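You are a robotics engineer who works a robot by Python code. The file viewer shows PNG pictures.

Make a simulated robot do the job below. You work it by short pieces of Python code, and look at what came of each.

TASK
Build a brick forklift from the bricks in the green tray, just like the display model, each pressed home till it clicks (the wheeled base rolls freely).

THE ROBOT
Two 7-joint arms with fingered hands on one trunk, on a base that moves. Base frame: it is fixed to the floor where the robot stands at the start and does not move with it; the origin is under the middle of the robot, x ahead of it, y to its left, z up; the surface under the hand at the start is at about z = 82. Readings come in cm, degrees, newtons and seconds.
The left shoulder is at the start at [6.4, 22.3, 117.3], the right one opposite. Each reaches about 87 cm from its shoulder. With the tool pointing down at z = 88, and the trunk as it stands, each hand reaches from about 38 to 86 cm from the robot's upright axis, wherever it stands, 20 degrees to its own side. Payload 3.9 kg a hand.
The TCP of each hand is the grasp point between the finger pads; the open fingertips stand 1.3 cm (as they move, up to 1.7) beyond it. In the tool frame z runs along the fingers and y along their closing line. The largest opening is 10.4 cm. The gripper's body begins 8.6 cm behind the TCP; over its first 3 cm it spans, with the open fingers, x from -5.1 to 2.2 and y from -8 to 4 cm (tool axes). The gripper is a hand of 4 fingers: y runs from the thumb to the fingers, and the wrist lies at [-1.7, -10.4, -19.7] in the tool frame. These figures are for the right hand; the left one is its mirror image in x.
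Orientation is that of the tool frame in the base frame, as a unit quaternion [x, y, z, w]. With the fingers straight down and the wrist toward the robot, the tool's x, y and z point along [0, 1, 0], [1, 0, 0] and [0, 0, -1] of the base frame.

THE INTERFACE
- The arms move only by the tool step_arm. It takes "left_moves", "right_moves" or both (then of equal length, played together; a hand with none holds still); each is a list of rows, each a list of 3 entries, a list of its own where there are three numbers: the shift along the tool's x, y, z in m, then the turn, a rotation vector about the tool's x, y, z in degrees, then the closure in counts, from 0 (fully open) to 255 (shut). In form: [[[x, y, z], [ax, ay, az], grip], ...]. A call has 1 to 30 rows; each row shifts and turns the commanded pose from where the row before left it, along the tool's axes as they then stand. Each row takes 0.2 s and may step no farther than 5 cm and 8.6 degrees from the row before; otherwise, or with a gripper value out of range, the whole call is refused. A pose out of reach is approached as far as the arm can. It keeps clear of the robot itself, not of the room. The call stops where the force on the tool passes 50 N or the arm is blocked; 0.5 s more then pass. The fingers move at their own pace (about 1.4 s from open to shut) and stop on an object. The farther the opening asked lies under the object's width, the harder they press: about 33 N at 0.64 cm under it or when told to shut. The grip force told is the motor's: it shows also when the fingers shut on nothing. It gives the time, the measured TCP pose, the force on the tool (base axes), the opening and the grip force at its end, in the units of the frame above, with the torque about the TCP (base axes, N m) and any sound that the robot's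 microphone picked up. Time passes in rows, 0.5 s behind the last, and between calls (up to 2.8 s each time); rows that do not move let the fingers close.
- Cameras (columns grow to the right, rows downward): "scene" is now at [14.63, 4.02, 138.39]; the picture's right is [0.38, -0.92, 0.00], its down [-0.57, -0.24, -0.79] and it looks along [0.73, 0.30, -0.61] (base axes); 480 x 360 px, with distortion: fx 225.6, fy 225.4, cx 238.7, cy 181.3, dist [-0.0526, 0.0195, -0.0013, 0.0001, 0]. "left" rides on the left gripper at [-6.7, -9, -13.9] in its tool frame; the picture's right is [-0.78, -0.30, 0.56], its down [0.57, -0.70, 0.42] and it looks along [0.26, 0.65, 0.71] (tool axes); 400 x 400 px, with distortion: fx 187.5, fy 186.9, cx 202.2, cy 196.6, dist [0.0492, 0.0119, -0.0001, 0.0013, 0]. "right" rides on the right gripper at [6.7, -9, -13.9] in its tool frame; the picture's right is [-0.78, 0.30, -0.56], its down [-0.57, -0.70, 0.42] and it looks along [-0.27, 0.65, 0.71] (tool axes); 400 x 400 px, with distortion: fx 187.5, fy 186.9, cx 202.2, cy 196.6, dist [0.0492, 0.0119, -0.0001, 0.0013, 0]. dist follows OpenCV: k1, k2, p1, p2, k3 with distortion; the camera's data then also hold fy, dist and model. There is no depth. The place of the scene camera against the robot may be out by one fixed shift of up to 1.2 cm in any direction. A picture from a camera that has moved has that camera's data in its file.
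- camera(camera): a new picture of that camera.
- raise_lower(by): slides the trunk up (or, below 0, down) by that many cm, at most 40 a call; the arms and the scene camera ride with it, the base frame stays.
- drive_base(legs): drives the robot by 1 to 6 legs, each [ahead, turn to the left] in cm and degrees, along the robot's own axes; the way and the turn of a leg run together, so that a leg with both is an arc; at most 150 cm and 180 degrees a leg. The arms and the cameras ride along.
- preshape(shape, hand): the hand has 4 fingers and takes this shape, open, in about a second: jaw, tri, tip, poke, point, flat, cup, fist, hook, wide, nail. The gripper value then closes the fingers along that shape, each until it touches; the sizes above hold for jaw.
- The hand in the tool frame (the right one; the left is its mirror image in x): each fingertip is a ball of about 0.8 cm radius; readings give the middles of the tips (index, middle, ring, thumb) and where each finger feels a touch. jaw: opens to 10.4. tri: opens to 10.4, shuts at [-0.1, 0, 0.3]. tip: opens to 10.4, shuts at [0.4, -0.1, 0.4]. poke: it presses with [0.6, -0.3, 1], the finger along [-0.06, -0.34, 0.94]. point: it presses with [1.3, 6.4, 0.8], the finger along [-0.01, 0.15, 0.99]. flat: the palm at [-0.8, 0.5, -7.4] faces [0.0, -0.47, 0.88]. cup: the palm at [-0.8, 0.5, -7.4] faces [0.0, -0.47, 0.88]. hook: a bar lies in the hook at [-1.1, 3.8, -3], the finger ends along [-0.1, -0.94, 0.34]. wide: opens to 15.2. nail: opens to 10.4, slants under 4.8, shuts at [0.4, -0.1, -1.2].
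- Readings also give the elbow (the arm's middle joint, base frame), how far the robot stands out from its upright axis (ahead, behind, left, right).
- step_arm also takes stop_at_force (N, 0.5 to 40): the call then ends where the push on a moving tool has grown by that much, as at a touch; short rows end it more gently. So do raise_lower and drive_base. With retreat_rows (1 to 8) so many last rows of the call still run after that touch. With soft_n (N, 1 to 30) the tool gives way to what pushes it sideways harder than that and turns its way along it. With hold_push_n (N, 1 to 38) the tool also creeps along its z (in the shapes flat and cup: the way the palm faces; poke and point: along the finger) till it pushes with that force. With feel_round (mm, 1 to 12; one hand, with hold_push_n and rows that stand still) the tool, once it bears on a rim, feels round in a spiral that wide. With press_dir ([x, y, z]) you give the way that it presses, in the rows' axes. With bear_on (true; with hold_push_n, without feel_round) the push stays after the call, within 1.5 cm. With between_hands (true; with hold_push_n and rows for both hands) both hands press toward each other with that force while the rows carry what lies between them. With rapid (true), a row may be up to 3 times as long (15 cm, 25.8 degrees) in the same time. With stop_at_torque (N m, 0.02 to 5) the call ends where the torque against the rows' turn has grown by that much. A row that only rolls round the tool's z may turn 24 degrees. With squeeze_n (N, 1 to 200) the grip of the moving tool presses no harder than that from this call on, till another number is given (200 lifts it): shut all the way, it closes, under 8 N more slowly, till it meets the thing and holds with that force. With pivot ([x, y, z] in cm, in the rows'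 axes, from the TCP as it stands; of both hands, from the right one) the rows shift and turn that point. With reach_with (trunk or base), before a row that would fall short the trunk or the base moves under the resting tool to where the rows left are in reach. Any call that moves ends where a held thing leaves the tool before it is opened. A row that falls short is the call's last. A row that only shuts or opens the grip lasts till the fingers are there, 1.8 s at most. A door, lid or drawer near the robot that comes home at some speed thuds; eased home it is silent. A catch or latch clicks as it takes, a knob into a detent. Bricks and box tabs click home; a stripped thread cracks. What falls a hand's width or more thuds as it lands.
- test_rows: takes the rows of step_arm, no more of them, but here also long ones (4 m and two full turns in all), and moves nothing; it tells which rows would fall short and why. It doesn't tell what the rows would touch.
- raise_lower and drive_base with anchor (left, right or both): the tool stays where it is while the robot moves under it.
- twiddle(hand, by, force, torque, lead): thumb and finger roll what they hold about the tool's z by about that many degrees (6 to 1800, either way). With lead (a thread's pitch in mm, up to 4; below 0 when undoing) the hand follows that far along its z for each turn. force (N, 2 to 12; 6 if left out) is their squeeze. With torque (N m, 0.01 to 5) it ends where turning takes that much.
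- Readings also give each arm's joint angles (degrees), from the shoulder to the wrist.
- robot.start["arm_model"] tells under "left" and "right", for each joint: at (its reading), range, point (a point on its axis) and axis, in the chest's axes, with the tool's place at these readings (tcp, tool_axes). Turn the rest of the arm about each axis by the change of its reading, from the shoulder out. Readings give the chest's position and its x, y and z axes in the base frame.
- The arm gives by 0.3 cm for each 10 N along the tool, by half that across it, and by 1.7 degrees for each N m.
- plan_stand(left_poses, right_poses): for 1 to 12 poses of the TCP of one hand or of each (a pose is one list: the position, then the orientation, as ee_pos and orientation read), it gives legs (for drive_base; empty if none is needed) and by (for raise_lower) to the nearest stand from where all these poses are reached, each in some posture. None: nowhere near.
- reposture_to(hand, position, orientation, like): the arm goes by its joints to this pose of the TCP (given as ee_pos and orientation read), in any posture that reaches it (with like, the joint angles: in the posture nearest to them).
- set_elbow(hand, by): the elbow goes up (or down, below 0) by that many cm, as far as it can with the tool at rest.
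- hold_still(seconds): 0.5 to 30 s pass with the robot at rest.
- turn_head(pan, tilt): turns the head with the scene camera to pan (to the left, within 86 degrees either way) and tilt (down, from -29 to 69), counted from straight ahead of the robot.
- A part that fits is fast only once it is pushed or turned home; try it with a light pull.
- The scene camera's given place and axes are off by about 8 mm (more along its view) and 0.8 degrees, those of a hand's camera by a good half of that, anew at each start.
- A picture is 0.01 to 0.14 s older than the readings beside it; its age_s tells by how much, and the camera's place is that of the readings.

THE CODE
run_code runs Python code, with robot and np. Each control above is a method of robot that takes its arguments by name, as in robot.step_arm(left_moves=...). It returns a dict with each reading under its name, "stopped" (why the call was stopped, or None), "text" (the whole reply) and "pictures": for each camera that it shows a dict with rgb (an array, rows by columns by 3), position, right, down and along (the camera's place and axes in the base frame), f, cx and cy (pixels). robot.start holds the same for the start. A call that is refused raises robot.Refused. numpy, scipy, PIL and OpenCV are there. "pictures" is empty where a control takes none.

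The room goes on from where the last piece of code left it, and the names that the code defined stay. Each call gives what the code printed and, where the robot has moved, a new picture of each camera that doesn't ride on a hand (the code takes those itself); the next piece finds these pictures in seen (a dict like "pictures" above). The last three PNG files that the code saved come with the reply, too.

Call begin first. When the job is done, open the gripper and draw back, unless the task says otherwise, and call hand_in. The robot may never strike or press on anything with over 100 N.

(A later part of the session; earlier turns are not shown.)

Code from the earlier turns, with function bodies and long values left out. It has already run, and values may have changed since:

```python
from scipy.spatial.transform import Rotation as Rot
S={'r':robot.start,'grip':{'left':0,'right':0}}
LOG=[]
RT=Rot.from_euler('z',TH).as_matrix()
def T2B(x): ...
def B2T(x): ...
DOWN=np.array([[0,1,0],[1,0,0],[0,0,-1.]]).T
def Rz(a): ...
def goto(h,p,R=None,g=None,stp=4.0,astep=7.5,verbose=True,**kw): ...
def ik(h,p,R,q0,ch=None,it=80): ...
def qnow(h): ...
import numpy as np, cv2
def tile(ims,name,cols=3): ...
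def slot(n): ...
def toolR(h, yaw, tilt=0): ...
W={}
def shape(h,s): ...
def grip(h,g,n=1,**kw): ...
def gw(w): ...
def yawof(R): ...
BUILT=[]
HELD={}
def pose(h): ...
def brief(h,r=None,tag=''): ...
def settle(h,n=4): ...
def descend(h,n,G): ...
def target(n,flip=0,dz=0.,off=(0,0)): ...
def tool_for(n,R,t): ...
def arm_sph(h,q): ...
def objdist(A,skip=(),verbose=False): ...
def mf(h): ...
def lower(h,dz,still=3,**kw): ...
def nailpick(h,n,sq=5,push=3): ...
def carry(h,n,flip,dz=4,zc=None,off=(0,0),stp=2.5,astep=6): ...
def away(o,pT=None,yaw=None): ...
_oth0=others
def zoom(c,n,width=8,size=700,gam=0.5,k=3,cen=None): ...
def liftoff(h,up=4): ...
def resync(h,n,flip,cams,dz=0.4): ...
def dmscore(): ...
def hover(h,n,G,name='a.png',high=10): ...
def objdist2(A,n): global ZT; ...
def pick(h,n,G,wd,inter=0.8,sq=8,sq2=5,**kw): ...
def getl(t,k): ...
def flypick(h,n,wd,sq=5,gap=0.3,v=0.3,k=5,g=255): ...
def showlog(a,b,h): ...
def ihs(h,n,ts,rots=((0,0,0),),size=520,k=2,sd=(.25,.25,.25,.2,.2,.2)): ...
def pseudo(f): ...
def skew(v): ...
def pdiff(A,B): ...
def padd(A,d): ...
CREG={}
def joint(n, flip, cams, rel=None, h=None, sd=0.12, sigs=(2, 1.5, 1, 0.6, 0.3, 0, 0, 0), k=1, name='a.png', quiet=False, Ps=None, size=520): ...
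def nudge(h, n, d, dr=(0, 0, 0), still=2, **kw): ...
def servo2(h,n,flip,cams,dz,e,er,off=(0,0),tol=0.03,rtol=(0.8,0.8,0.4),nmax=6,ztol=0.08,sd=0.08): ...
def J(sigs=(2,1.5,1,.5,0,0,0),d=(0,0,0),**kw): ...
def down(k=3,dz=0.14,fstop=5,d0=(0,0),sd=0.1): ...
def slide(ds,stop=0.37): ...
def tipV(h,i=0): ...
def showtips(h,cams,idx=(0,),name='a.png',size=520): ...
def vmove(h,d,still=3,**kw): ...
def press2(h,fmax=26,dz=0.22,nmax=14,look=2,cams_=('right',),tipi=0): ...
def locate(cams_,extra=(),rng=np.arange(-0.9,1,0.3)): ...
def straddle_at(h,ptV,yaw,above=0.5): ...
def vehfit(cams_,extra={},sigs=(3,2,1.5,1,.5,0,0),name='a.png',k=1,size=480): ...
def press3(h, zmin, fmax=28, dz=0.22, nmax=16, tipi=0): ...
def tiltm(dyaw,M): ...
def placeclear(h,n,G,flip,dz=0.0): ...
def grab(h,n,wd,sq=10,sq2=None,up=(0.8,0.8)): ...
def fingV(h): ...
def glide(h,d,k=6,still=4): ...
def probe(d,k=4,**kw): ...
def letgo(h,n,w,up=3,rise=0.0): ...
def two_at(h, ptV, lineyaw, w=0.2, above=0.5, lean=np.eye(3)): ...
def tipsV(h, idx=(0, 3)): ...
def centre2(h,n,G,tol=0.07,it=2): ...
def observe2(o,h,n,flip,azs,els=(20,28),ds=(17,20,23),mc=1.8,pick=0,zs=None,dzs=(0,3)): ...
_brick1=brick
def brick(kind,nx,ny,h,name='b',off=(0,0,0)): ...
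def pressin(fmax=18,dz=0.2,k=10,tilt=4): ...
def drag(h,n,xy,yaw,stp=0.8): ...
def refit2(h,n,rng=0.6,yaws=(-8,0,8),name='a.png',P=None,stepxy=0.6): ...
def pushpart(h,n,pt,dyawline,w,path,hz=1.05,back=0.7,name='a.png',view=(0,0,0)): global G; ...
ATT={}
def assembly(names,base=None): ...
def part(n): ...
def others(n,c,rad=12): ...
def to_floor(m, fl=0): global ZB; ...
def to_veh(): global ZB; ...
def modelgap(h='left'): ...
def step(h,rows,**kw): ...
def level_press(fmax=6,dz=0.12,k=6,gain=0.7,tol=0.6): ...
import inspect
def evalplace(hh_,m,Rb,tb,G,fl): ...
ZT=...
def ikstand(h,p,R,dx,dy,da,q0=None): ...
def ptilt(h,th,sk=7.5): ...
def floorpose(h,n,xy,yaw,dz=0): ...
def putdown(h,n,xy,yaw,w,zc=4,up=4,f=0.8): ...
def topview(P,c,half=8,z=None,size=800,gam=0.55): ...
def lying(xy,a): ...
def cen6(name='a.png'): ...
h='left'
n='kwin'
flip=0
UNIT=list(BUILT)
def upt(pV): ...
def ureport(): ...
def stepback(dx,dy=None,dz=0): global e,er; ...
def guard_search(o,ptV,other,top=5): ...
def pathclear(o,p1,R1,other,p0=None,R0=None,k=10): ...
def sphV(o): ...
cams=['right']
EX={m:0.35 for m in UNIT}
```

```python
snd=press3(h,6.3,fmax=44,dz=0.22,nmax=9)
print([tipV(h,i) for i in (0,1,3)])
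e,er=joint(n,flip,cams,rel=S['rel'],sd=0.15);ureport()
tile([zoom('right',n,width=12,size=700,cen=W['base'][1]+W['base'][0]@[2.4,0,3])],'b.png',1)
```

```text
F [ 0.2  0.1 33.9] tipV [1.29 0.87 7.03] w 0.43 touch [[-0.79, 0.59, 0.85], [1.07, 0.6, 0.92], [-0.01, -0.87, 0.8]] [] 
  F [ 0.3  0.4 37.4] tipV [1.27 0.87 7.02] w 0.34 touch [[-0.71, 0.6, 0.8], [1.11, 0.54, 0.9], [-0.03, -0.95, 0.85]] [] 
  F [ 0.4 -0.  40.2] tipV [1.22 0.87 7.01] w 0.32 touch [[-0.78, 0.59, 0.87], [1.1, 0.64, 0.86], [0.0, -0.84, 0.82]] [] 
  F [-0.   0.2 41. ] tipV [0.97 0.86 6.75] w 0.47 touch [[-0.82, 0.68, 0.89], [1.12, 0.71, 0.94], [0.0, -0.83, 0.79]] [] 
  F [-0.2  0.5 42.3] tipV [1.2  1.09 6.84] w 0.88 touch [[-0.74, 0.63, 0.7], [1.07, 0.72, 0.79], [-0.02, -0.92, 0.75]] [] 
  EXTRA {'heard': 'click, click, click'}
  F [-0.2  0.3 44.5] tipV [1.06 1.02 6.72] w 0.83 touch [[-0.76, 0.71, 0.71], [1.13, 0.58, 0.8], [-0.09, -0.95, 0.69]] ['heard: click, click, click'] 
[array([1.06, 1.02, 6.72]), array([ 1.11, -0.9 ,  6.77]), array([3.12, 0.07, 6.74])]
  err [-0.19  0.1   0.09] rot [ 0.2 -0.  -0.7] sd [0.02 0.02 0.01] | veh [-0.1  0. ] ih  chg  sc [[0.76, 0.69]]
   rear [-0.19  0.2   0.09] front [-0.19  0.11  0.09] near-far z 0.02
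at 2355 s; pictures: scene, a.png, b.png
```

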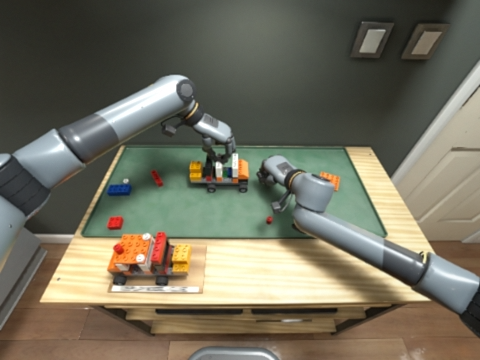

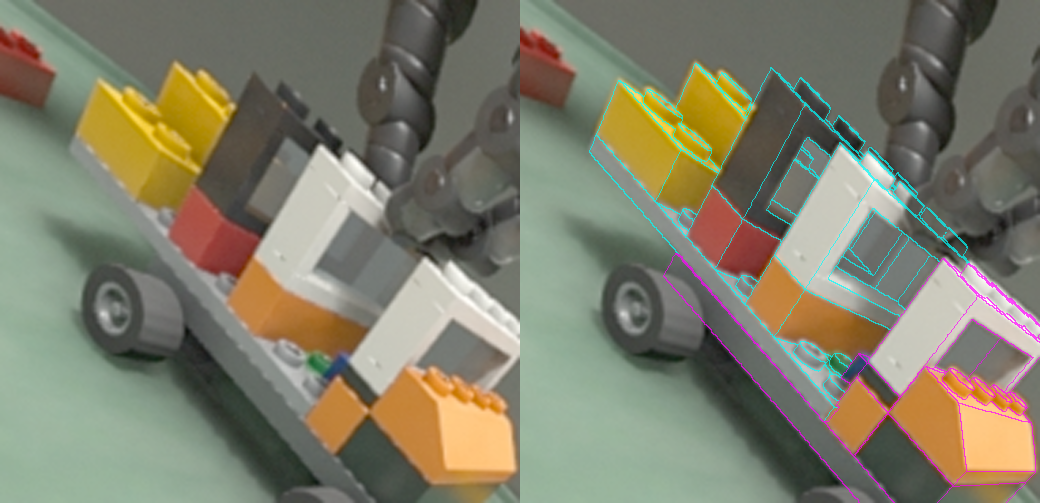

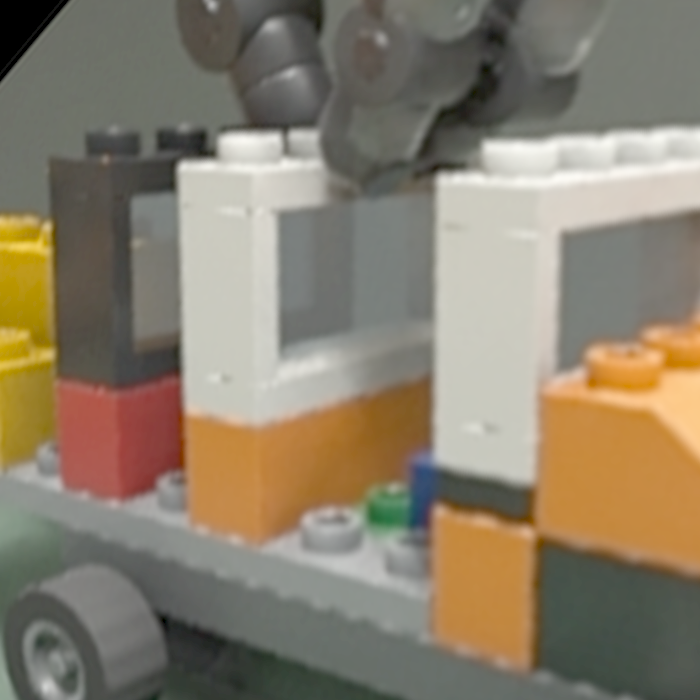

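```python
k0=len(LOG)
for i in range(5):
    F=mf(h)[2]
    if F<4: break
    lower(h,-min(0.7,(F-2)*0.06),still=3);print(mf(h).round(1),S['r'][h+'_gripper_width'])
liftoff(h,4)
print([getl(t,'heard') for t in LOG[k0:] if getl(t,'heard')])
BUILT.extend(UNIT);ATT.pop('kwin');print(BUILT)
out=vehfit(['left','right'],sigs=(3,2,1.5,1,.5,0,0),name='a.png')
tile([zoom('right',n,width=14,size=800,cen=W['base'][1]+W['base'][0]@[3,2,2])],'b.png',1)
```

```text
[-1.7  0.1 34.6] 0.79
[-1.  -0.3 24.9] 0.71
[-0.7  0.1 14.7] 0.62
[-0.1 -0.   5.2] 0.38
[-0.2  0.3  3. ] 0.15
 T [82.06  5.91 93.13] F [-0.1 -0.3  2. ] M [ 0.02 -0.03  0.01] w 0.26 gf 0.4 tips [[-0.67, 0.82, 0.42], [1.11, 0.82, 0.35], [-0.04, -1.0, 0.33]] {'mean force': [0.34, -0.06, 1.21], 'touch': [None, None, None, [-0.12, -0.79, 0.79]]} 
  EXTRA {'stopped in row 3 (left hand)': 'the held thing left the tool; the commanded pose is now the measured one'}
[]
['o14a', 'k14', 'k24', 'slope', 'blue', 'w_a', 'r14a', 'green', 'g_l', 'g_r', 'y24', 'y22', 'o14b', 'w_b', 'kwin']
  veh left [82.21  3.68 85.68] yaw 91.3 [0.46]
  veh right [81.85  3.53 85.68] yaw 90.3 [0.66]
at 2367 s; pictures: scene, a.png, b.png
```

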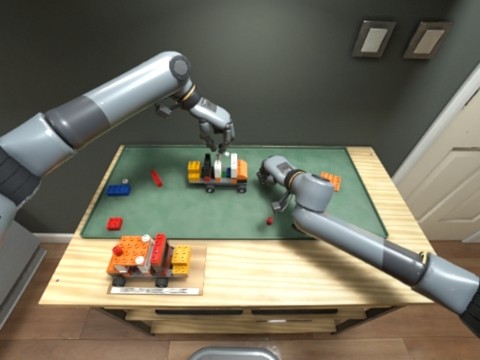

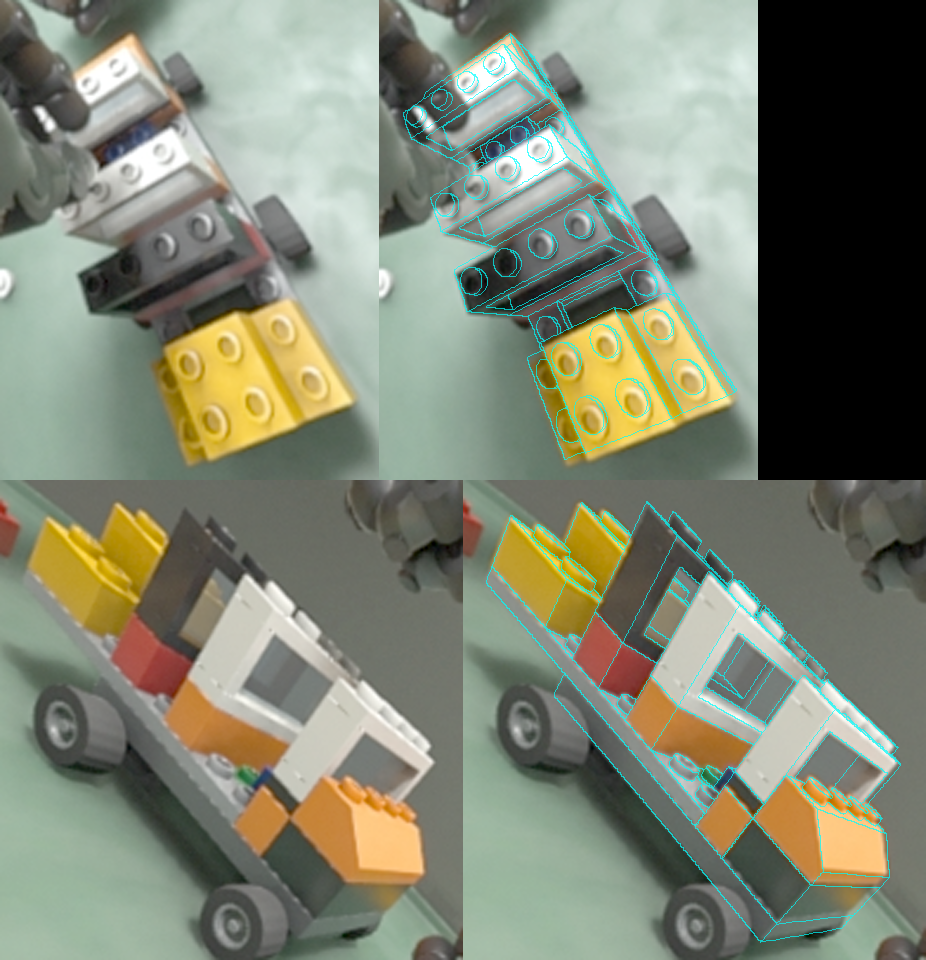

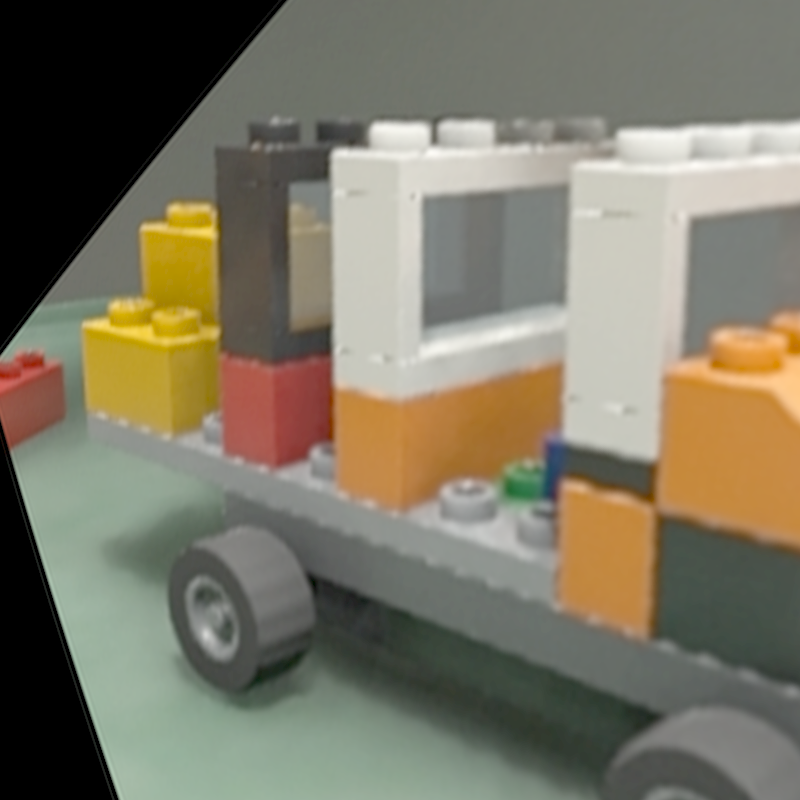

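```python
out=vehfit(['left'],sigs=(5,4,3,2,1.5,1,.5,0,0),name=None)
goto('left',pose('left')[0]+T2B([0,3,4]),verbose=False);away('left',[80,32,102],-45)
h='right';n='beacon'
goto(h,pose(h)[0]+T2B([0,-4,12]),verbose=False,stop_at_force=4);shape(h,'tip')
goto(h,T2B([74,-16,96]),toolR(h,50),g=gw(3.4),verbose=False)
for yw in (0,20,40,60,80):
    q,e_,mm=ik(h,T2B([67.1,-8.9,84.3]),toolR(h,yw),qnow(h));print(yw,q.round(),round(e_,2),round(mm),objdist(arm_sph(h,q)))
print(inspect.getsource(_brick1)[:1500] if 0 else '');print(part('beacon'))
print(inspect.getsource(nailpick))
```

```text
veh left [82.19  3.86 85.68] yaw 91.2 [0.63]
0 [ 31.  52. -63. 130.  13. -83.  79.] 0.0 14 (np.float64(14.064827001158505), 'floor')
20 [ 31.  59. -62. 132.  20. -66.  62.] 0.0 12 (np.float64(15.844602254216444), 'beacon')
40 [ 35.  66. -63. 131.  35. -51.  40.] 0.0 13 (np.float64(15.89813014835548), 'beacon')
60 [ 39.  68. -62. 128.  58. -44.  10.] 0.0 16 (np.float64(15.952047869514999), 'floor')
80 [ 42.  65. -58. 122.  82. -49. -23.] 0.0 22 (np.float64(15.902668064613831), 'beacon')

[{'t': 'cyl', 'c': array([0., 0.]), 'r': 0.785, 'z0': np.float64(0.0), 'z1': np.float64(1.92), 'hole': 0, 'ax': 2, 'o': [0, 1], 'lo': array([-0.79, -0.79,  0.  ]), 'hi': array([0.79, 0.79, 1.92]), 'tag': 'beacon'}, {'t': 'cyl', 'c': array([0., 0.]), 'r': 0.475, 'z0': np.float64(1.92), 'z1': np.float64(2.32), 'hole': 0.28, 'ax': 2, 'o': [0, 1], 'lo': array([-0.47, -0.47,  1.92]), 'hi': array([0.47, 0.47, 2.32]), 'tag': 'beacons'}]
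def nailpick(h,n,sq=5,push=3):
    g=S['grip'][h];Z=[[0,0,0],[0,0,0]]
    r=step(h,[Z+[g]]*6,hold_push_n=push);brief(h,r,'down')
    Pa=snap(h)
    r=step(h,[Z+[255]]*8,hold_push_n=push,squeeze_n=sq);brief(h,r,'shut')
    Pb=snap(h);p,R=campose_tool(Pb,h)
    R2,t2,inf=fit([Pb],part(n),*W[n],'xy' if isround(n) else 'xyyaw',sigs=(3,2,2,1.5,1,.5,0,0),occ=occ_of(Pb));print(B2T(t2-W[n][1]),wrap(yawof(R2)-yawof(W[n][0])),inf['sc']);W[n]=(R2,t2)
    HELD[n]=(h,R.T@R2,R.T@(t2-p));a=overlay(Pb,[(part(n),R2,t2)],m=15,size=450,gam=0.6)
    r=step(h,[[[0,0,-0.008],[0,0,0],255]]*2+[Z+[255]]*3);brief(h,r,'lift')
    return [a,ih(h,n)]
at 2380 s; pictures: scene
```

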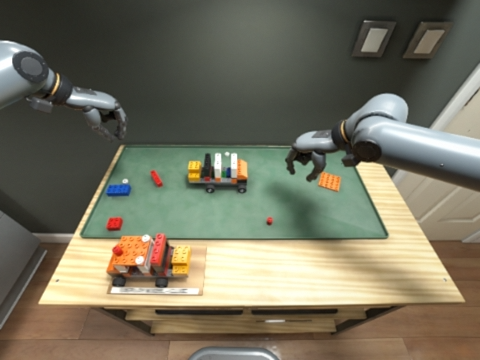

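```python
W[n]=(RT@Rz(-6),W[n][1])
G=dict(dyaw=76,pt=(0,0,1.42),tp=(0.42,-0.1,0.36),w=3.4,hov=2.6)
P=hover(h,n,G,high=6,name='b.png')
print(S['r'][h+'_fingertips'])
```

```text
hover [67.53 -8.92 84.28] yaw 70 [ 41.  66. -60. 124.  71. -46.  -7.] 0.0 20 other arm 35.2 forearm (np.float64(15.932005698709133), 'floor')
refit beacon [67.04 -8.96 82.5 ] yaw -6.0 moved [-0.06 -0.09  0.  ] 0.0 [0.67]
  clearance at grasp (np.float64(0.5600000000000023), 'floor') excl. floor (7.3, 'base') x range low 65.8 68.4 y -12.2 -5.3
[[0.85, 2.33, 0.37], [-1.15, -0.22, -4.62], [-2.93, -0.74, -5.41], [-0.01, -2.53, 0.21]]
at 2387 s; pictures: scene, b.png
```

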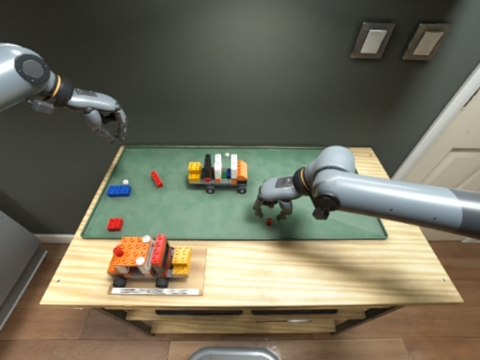

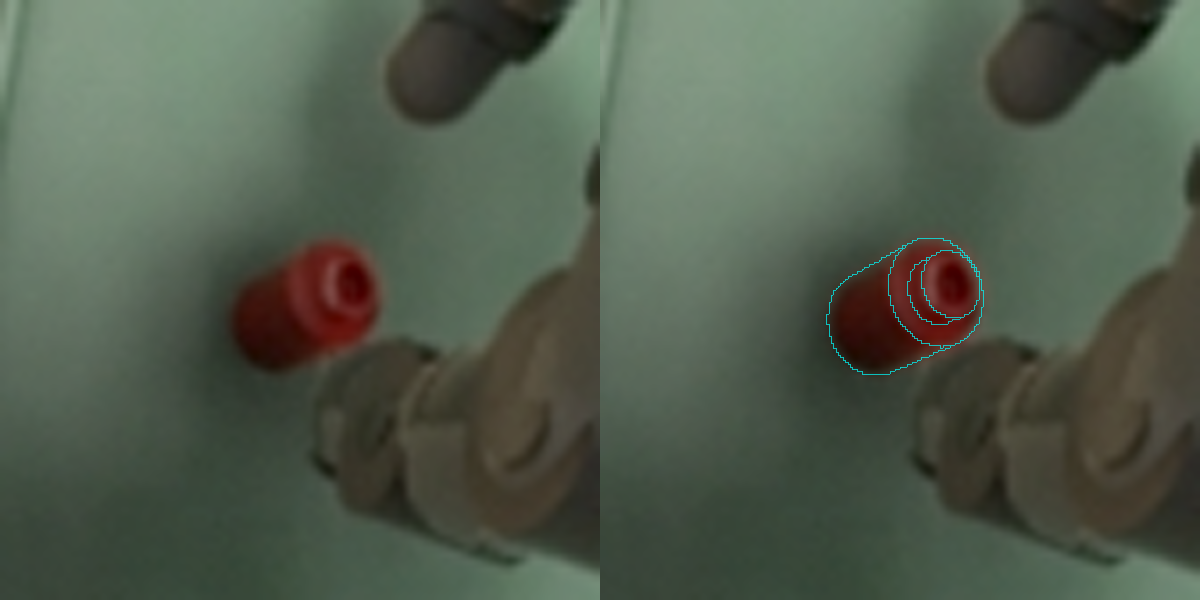

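```python
G['tp']=(0.38,-0.14,0.36)
P=descend(h,n,G)
centre2(h,n,G,it=3,tol=0.06);brief(h)
tile([zoom(h,n,width=8,size=500,cen=W[n][1]+[0,0,1])],'b.png',1)
ok=grab(h,n,1.6,8,8)
if ok: tile([ihs(h,n,[HELD[n][2]],size=500)],'a.png',1)
```

```text
T [67.33 -8.86 84.33] F [ 0.1  0.2 -0.6] M [-0.02 -0.02 -0.01] w 3.24 gf 0.1 tips [[0.85, 2.33, 0.37], [-1.15, -0.22, -4.62], [-0.01, -2.53, 0.21]] {'mean force': [0.04, -0.26, -0.02]} 
in tool [ 0.13 -0.05  0.35] want (0.38, -0.14, 0.36) dyaw -0.0 [0.64]
  off [-0.25  0.09 -0.01] z 82.50 dyaw 2.7 [0.64]
  off [-0.03 -0.01 -0.05] z 82.46 dyaw 0.6 [0.61]
 T [67.58 -8.88 84.29] F [-0.4 -0.9  0.4] M [-0.02  0.02  0.01] w 3.24 gf 0.1 tips [[0.85, 2.33, 0.37], [-1.15, -0.22, -4.62], [-0.01, -2.53, 0.21]] {'mean force': [0.02, 0.16, 0.11]} 
  shut T [67.6  -8.9  84.37] F [-0.2  0.8 -0.6] M [-0.01  0.   -0.03] w 1.13 gf 7.4 tips [[0.78, 1.0, 0.45], [-1.16, -0.35, -4.81], [-0.06, -1.73, 0.32]] {'touch': [[0.65, 0.43, 0.39], None, None, [0.07, -0.99, 0.3]]} 
  lift T [67.59 -8.94 85.99] F [-0.7 -0.4 -0.9] M [-0.01  0.01 -0.02] w 1.03 gf 7.9 tips [[0.81, 0.85, 0.39], [-1.08, -0.23, -5.53], [-0.12, -1.66, 0.3]] {'touch': [[0.61, 0.52, 0.48], None, None, [0.02, -1.03, 0.17]]} 
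  held T [67.59 -8.94 85.96] F [-0.8  0.8  0.7] M [ 0.    0.   -0.01] w 1.01 gf 7.6 tips [[0.81, 0.85, 0.39], [-1.09, -0.23, -5.67], [-0.12, -1.66, 0.3]] {'mean force': [0.02, -0.45, 0.01], 'touch': [[0.61, 0.56, 0.38], None, None, [0.03, -1.05, 0.21]]} 
  ih 0.61 [ 0.28 -0.17  1.62] [-6.9 -4.8  4.9] z 84.15
at 2394 s; pictures: scene, b.png, a.png
```

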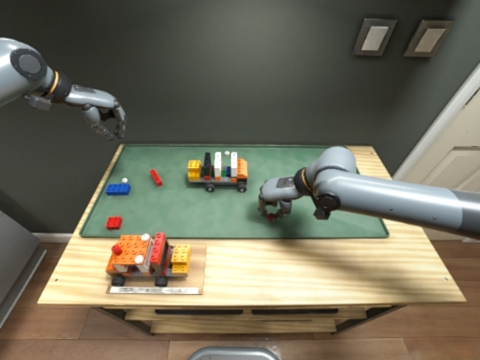

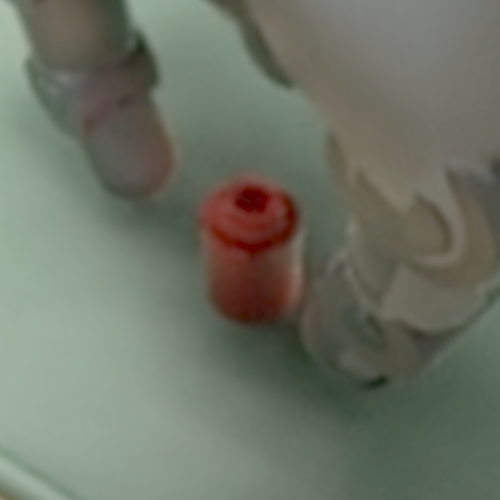

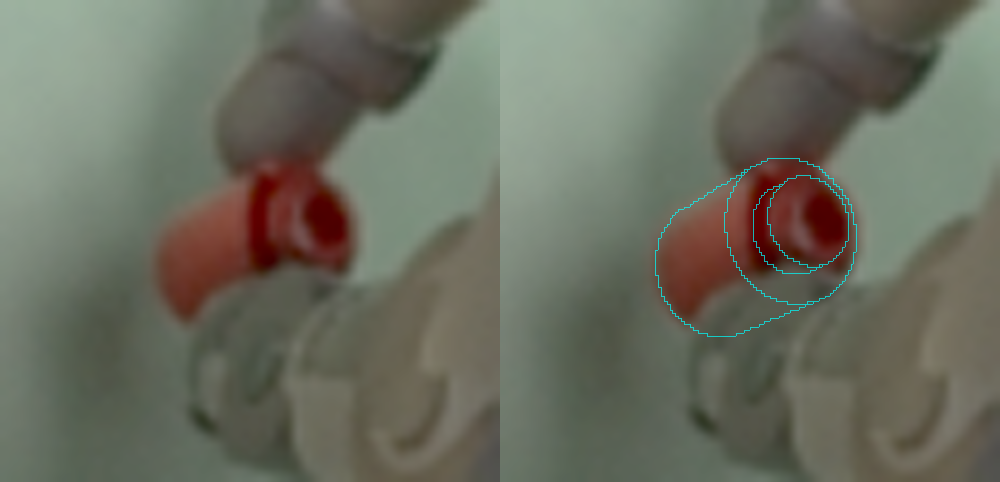

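```python
Rn=(Rz(G['dyaw'])@DOWN).T;HELD[n]=(h,Rot.from_rotvec([-3,-2,0],degrees=True).as_matrix()@Rn,np.array([0.3,-0.25,1.68]))
to_floor('roof',fl=-90);flip=-68;print(B2T(W['base'][1]),yawof(W['base'][0]))
carry(h,n,flip,dz=2.5,zc=89)
out=vehfit(['right'],sigs=(4,3,2,1.5,1,.5,0,0),name='b.png')
O=observe2('left',h,n,flip,azs=(90,105,120,135,150),els=(18,25,32),ds=(16,19,22),zs=0.8)
cams=['left','right']
out=vehfit(cams,sigs=(4,3,2,1.5,1,.5,0,0),name='b.png')
e,er=joint(n,flip,cams,h=h,sd=0.3)
```

```text
[ 83.17 -30.14  82.5 ] 67.55655959387859
carry to [ 83.43 -32.43  93.69] yaw 76 [ 54.  60. -39.  70. 105. -83. -60.] 0.0 32
  to other arm 55.8
 T [ 83.43 -32.55  93.77] F [0.1 0.4 0.3] M [-0.   -0.01 -0.03] w 1.01 gf 8.0 tips [[0.81, 0.85, 0.39], [-1.09, -0.23, -5.67], [0.01, -1.62, 0.33]] {'mean force': [-0.08, -0.18, -0.4], 'touch': [[0.64, 0.48, 0.39], None, None, [0.06, -0.98, 0.27]]} 
  veh right [ 82.84 -29.78  82.5 ] yaw 71.1 [0.67]
[ 90.8 -23.3  87.7] (120, 18, 16, 0.5, -0.45) hand 3.7 obj 2.5 [ 63.  -2. -65.  44.  12. -21.  44.] 21
[ 90.4 -23.   87.7] (120, 25, 16, 0.5, -0.45) hand 3.4 obj 2.5 [ 68.  -2. -70.  45.  29. -28.  38.] 21
[ 88.5 -22.7  85.2] (120, 25, 16, 0.5, -0.45) hand 4.9 obj 2.5 [ 67.  -1. -69.  46.  37. -31.  44.] 22
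obs [ 90.89 -23.26  87.69] elbow [ 52.67  12.96 104.57]
  veh left [ 83.09 -30.11  82.5 ] yaw 67.6 [0.56]
  veh right [ 82.83 -29.52  82.5 ] yaw 73.3 [0.67]
  err [-0.41 -0.29  2.62] rot [ 0.1  8.6 -0. ] sd [0.04 0.05 0.03] | veh [-0.06 -0.25] ih [ 0.38 -0.42  1.71] chg [ 0.08 -0.17  0.03] sc [[0.57, 0.73], [0.63, 0.61]]
at 2411 s; pictures: scene, b.png, a.png
```

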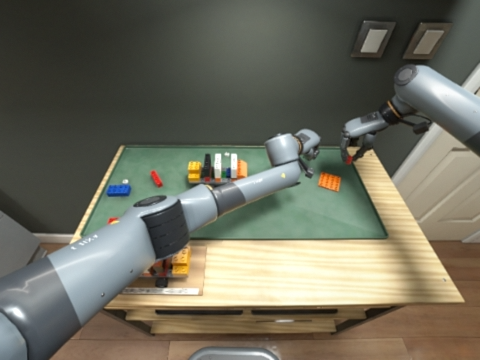

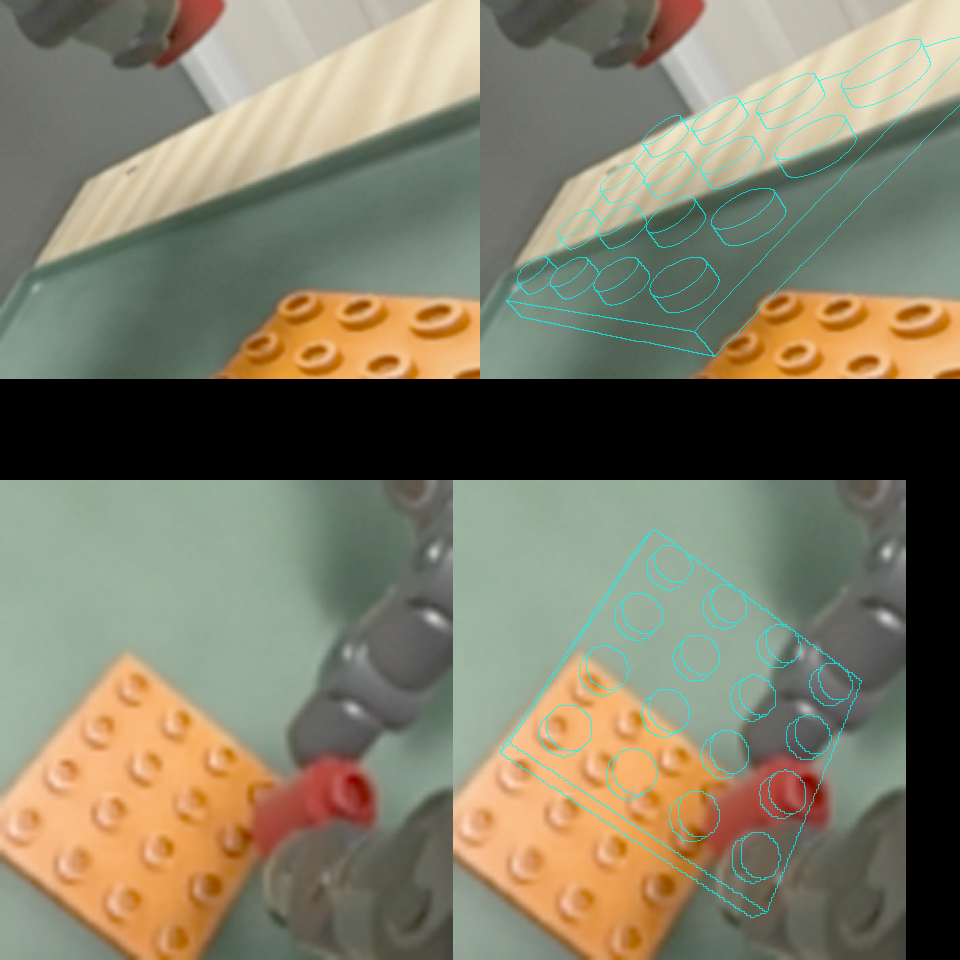

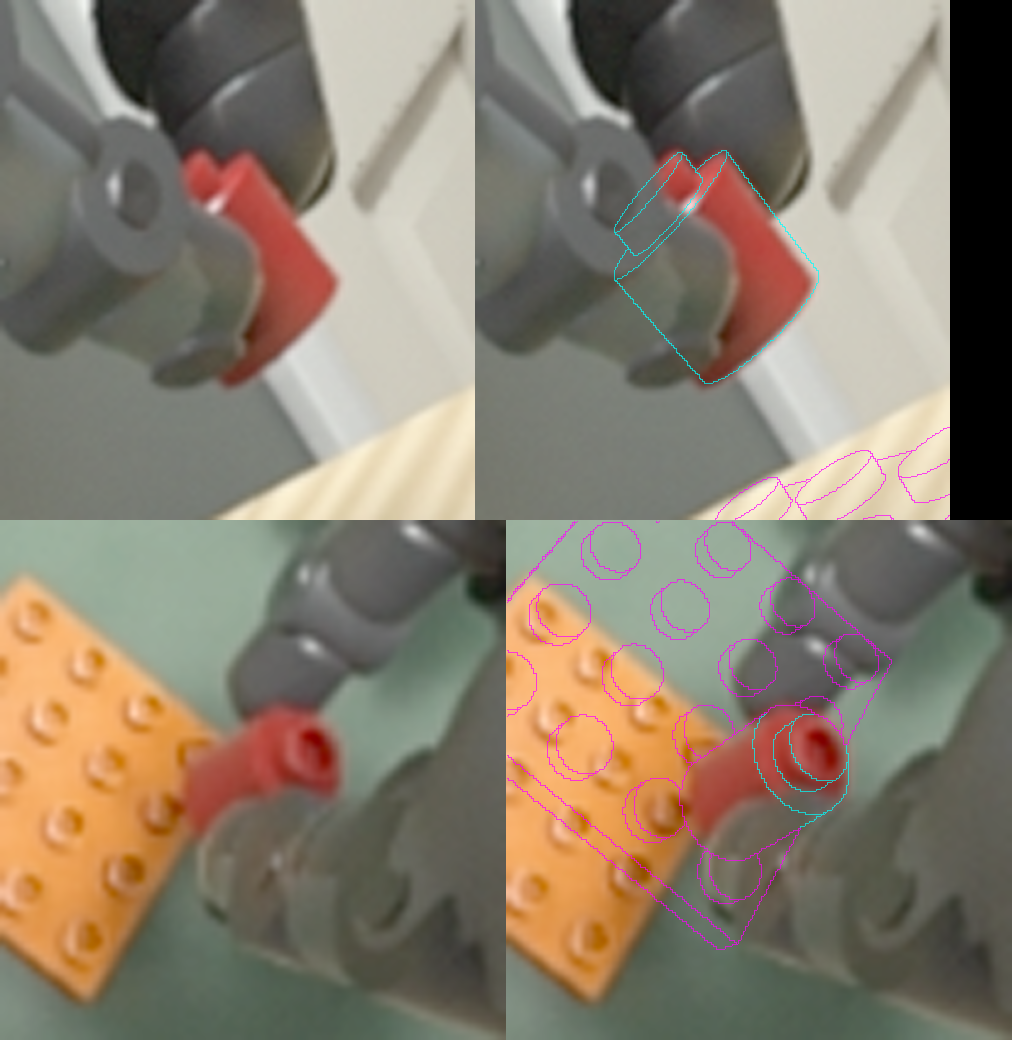

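```python
ZB=ZT-6.4;W['base']=(RT@Rz(67.6),T2B([83.17,-30.14,ZB]));CREG.clear()
HELD[n]=(h,Rot.from_rotvec([-3,-2,0],degrees=True).as_matrix()@Rn,np.array([0.33,-0.33,1.68]))
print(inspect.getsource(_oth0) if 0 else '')
out=vehfit(['right'],sigs=(4,3,2,1.5,1,.5,0,0),name='b.png')
goto('left',pose('left')[0]+T2B([0,4,9]),verbose=False,stop_at_force=4)
p,R=tool_for(n,*target(n,flip,2.5));goto(h,p,R,stp=1.5,verbose=False,stop_at_force=4);settle(h,2)
O=observe2('left',h,n,flip,azs=(135,150,165),els=(18,25,32),ds=(16,19,22),zs=0.8)
cams=['left','right']
out=vehfit(cams,sigs=(4,3,2,1.5,1,.5,0,0),name='b.png')
e,er=joint(n,flip,cams,h=h,sd=0.3)
```

```text
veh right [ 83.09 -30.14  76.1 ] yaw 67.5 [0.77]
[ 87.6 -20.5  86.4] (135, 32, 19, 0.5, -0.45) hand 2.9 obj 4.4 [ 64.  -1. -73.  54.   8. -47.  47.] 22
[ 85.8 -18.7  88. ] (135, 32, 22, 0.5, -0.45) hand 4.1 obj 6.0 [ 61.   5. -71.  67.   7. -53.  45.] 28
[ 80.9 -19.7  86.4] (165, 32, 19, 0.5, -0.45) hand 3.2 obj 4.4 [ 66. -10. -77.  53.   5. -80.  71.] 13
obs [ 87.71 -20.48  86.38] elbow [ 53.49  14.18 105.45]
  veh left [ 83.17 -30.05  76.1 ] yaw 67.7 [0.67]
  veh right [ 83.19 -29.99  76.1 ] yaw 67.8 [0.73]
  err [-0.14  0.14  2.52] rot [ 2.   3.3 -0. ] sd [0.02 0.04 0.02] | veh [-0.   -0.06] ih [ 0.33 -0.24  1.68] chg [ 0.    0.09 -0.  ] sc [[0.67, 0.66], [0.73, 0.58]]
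at 2427 s; pictures: scene, b.png, a.png
```

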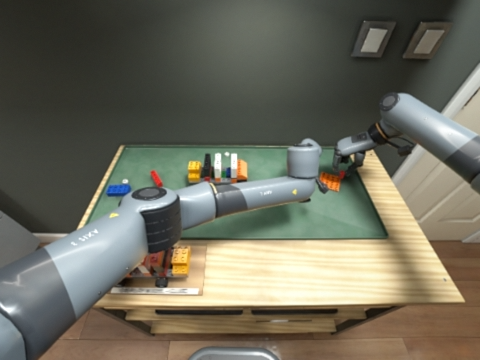

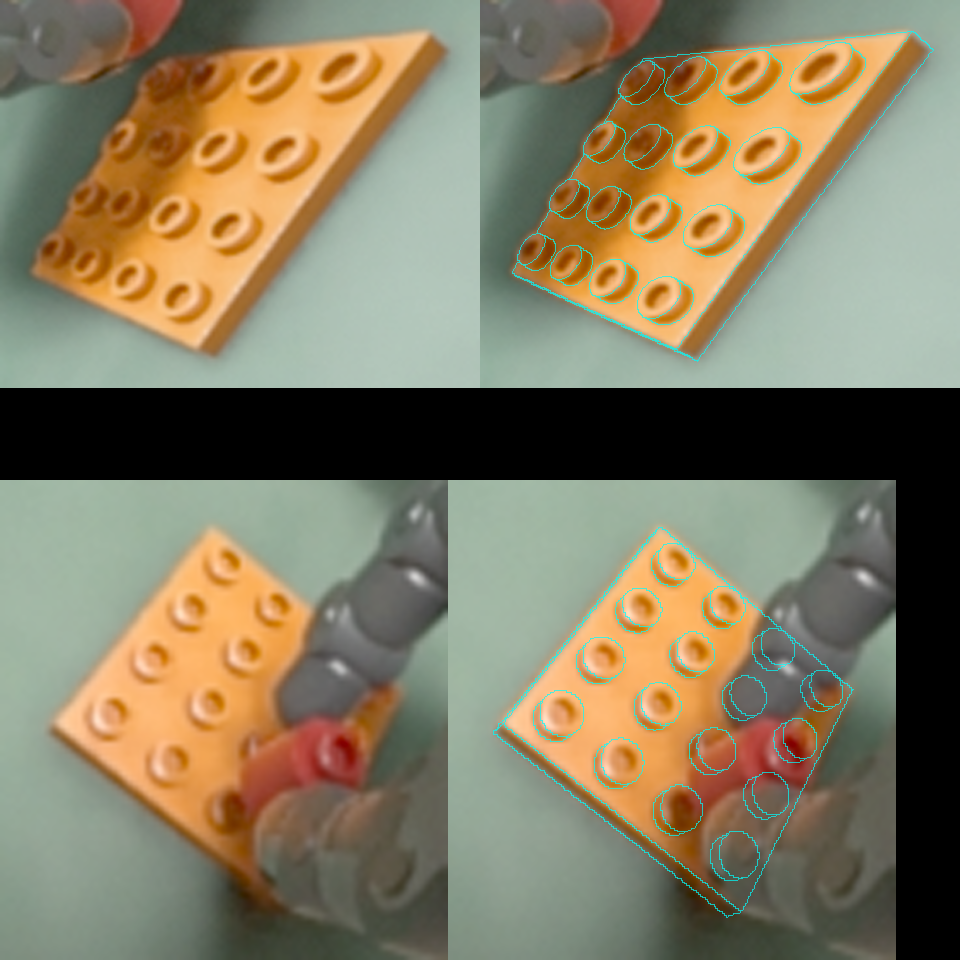

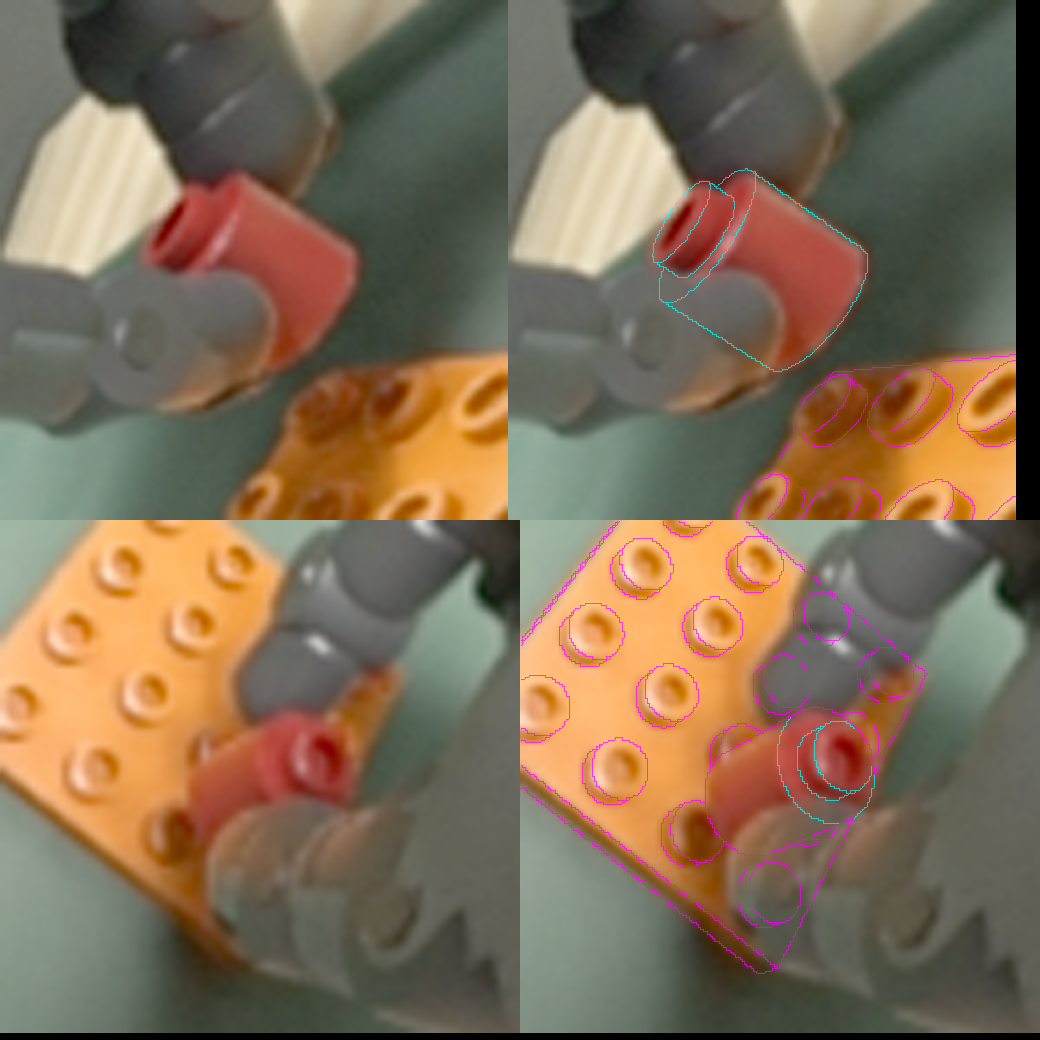

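```python
e,er=servo2(h,n,flip,cams,1.1,e,er,tol=0.05,nmax=3,sd=0.12,rtol=(2,2,50))
e,er=servo2(h,n,flip,cams,0.58,e,er,tol=0.035,nmax=4,ztol=0.07,rtol=(2,2,50))
print(fingV(h)[[0,-1]].round(2))
```

```text
err [-0.05 -0.07  1.12] rot [ 0.   1.5 -0. ] sd [0.02 0.04 0.02] | veh [-0.06 -0.04] ih [ 0.31 -0.29  1.7 ] chg [-0.02 -0.04  0.02] sc [[0.67, 0.71], [0.72, 0.56]]
  err [0.   0.01 1.11] rot [-0.9  1.9  0. ] sd [0.02 0.03 0.02] | veh [ 0.01 -0.  ] ih [ 0.33 -0.3   1.75] chg [ 0.02 -0.01  0.05] sc [[0.68, 0.71], [0.71, 0.6]]
  err [-0.04  0.    0.55] rot [-1.9  1.8  0. ] sd [0.02 0.03 0.02] | veh [ 0. -0.] ih [ 0.3  -0.35  1.76] chg [-0.03 -0.06  0.01] sc [[0.68, 0.71], [0.72, 0.6]]
  err [0.06 0.   0.55] rot [-0.2 -0.3  0. ] sd [0.02 0.03 0.02] | veh [0.   0.01] ih [ 0.24 -0.31  1.79] chg [-0.06  0.05  0.03] sc [[0.69, 0.69], [0.72, 0.56]]
  err [-0.03 -0.08  0.62] rot [-0.6 -0.6  0. ] sd [0.02 0.03 0.02] | veh [-0.   -0.01] ih [ 0.22 -0.29  1.8 ] chg [-0.02  0.02  0.01] sc [[0.69, 0.7], [0.73, 0.56]]
  err [0.05 0.04 0.57] rot [-0.8 -0.3  0. ] sd [0.02 0.04 0.02] | veh [-0.  0.] ih [ 0.23 -0.29  1.82] chg [ 0.01 -0.    0.02] sc [[0.68, 0.69], [0.71, 0.54]]
[[-1.21 -0.03  9.02  0.85]
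 [-5.47 -1.2  13.85  1.05]]
at 2433 s; pictures: scene, a.png
```

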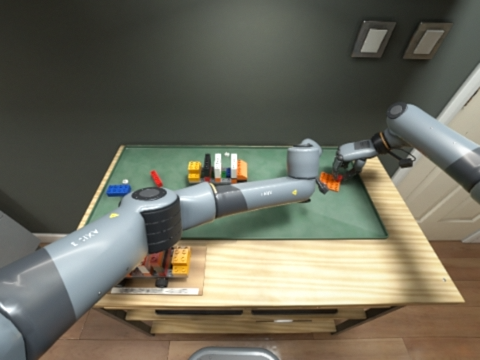

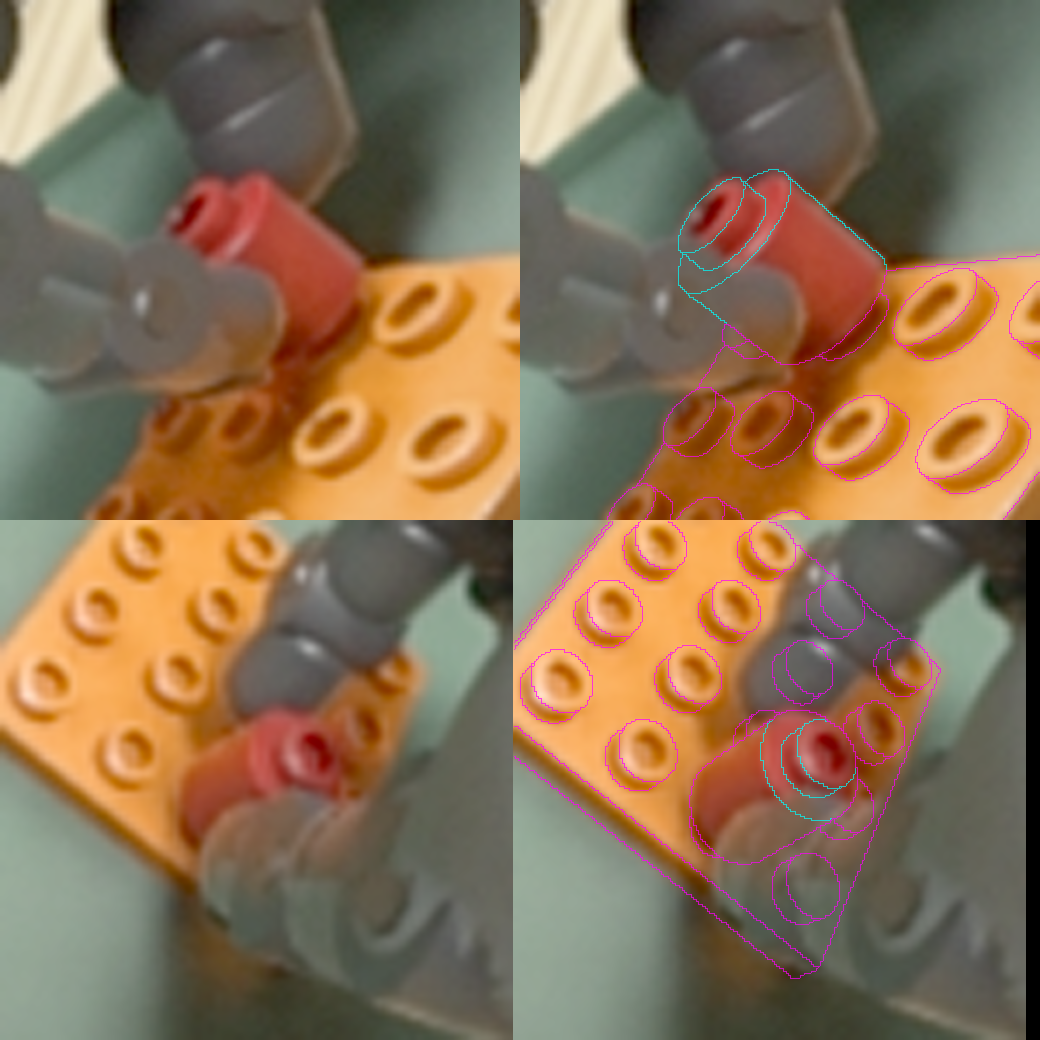

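```python
e,er=down(3,0.11,1.2,d0=(-0.04,-0.03))
e,er=level_press(fmax=6,dz=0.11,k=6,tol=3)
```

```text
F [0.1 0.1 0.1] w 0.8 touch z [0.55, 0.23]   err [-0.05 -0.05  0.47] rot [-0.8 -0.   0. ] sd [0.02 0.04 0.02] | veh [-0. -0.] ih [ 0.22 -0.29  1.82] chg [-0.01  0.    0.01] sc [[0.69, 0.7], [0.72, 0.55]]
 F [-0.3 -0.1 -0.1] w 0.8 touch z [0.45, 0.3]   err [-0.06 -0.07  0.36] rot [-0.9 -0.4  0. ] sd [0.02 0.04 0.02] | veh [0.01 0.01] ih [ 0.21 -0.28  1.83] chg [-0.01  0.01  0.  ] sc [[0.69, 0.67], [0.73, 0.54]]
 F [-0.9  0.1  2. ] w 0.81 touch z [0.49, 0.32]   err [-0.05 -0.05  0.33] rot [-1.1  0.6  0. ] sd [0.02 0.04 0.02] | veh [-0.   -0.01] ih [ 0.21 -0.3   1.81] chg [ 0.01 -0.02 -0.02] sc [[0.69, 0.65], [0.72, 0.56]]
 F [-0.5 -0.2  3.4] dr [ 0. -0. -0.] w 0.82   err [-0.05 -0.06  0.3 ] rot [-0.8  0.6  0. ] sd [0.03 0.04 0.02] | veh [0.01 0.01] ih [ 0.22 -0.3   1.78] chg [ 0.   -0.   -0.03] sc [[0.69, 0.63], [0.72, 0.55]]
 F [-0.7 -0.   3.8] dr [ 0. -0. -0.] w 0.82   err [-0.06 -0.06  0.29] rot [-0.9  0.9  0. ] sd [0.03 0.04 0.02] | veh [-0.  0.] ih [ 0.21 -0.31  1.77] chg [-0.01 -0.   -0.01] sc [[0.69, 0.65], [0.72, 0.57]]
 F [-0.5 -0.2  4.2] dr [ 0. -0. -0.] w 0.82   err [-0.06 -0.07  0.17] rot [-1.2  1.   0. ] sd [0.02 0.04 0.02] | veh [ 0. -0.] ih [ 0.21 -0.3   1.78] chg [-0.  0.  0.] sc [[0.69, 0.67], [0.71, 0.57]]
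 F [-0.6 -0.7  3.7] dr [ 0. -0. -0.] w 0.81   err [-0.08 -0.1   0.04] rot [-4.   0.4  0. ] sd [0.02 0.03 0.02] | veh [-0.01 -0.02] ih [ 0.1  -0.31  1.76] chg [-0.11 -0.01 -0.01] sc [[0.7, 0.69], [0.71, 0.57]]
  EXTRA {'heard': 'click'}
 F [-0.9  0.5  5.1] dr [ 2. -0. -0.] w 0.82 click  err [-0.08 -0.11  0.01] rot [-2.3  1.8  0. ] sd [0.02 0.03 0.02] | veh [-0.  0.] ih [ 0.1  -0.34  1.74] chg [ 0.   -0.03 -0.02] sc [[0.7, 0.69], [0.71, 0.62]]
at 2441 s; pictures: scene, a.png
```

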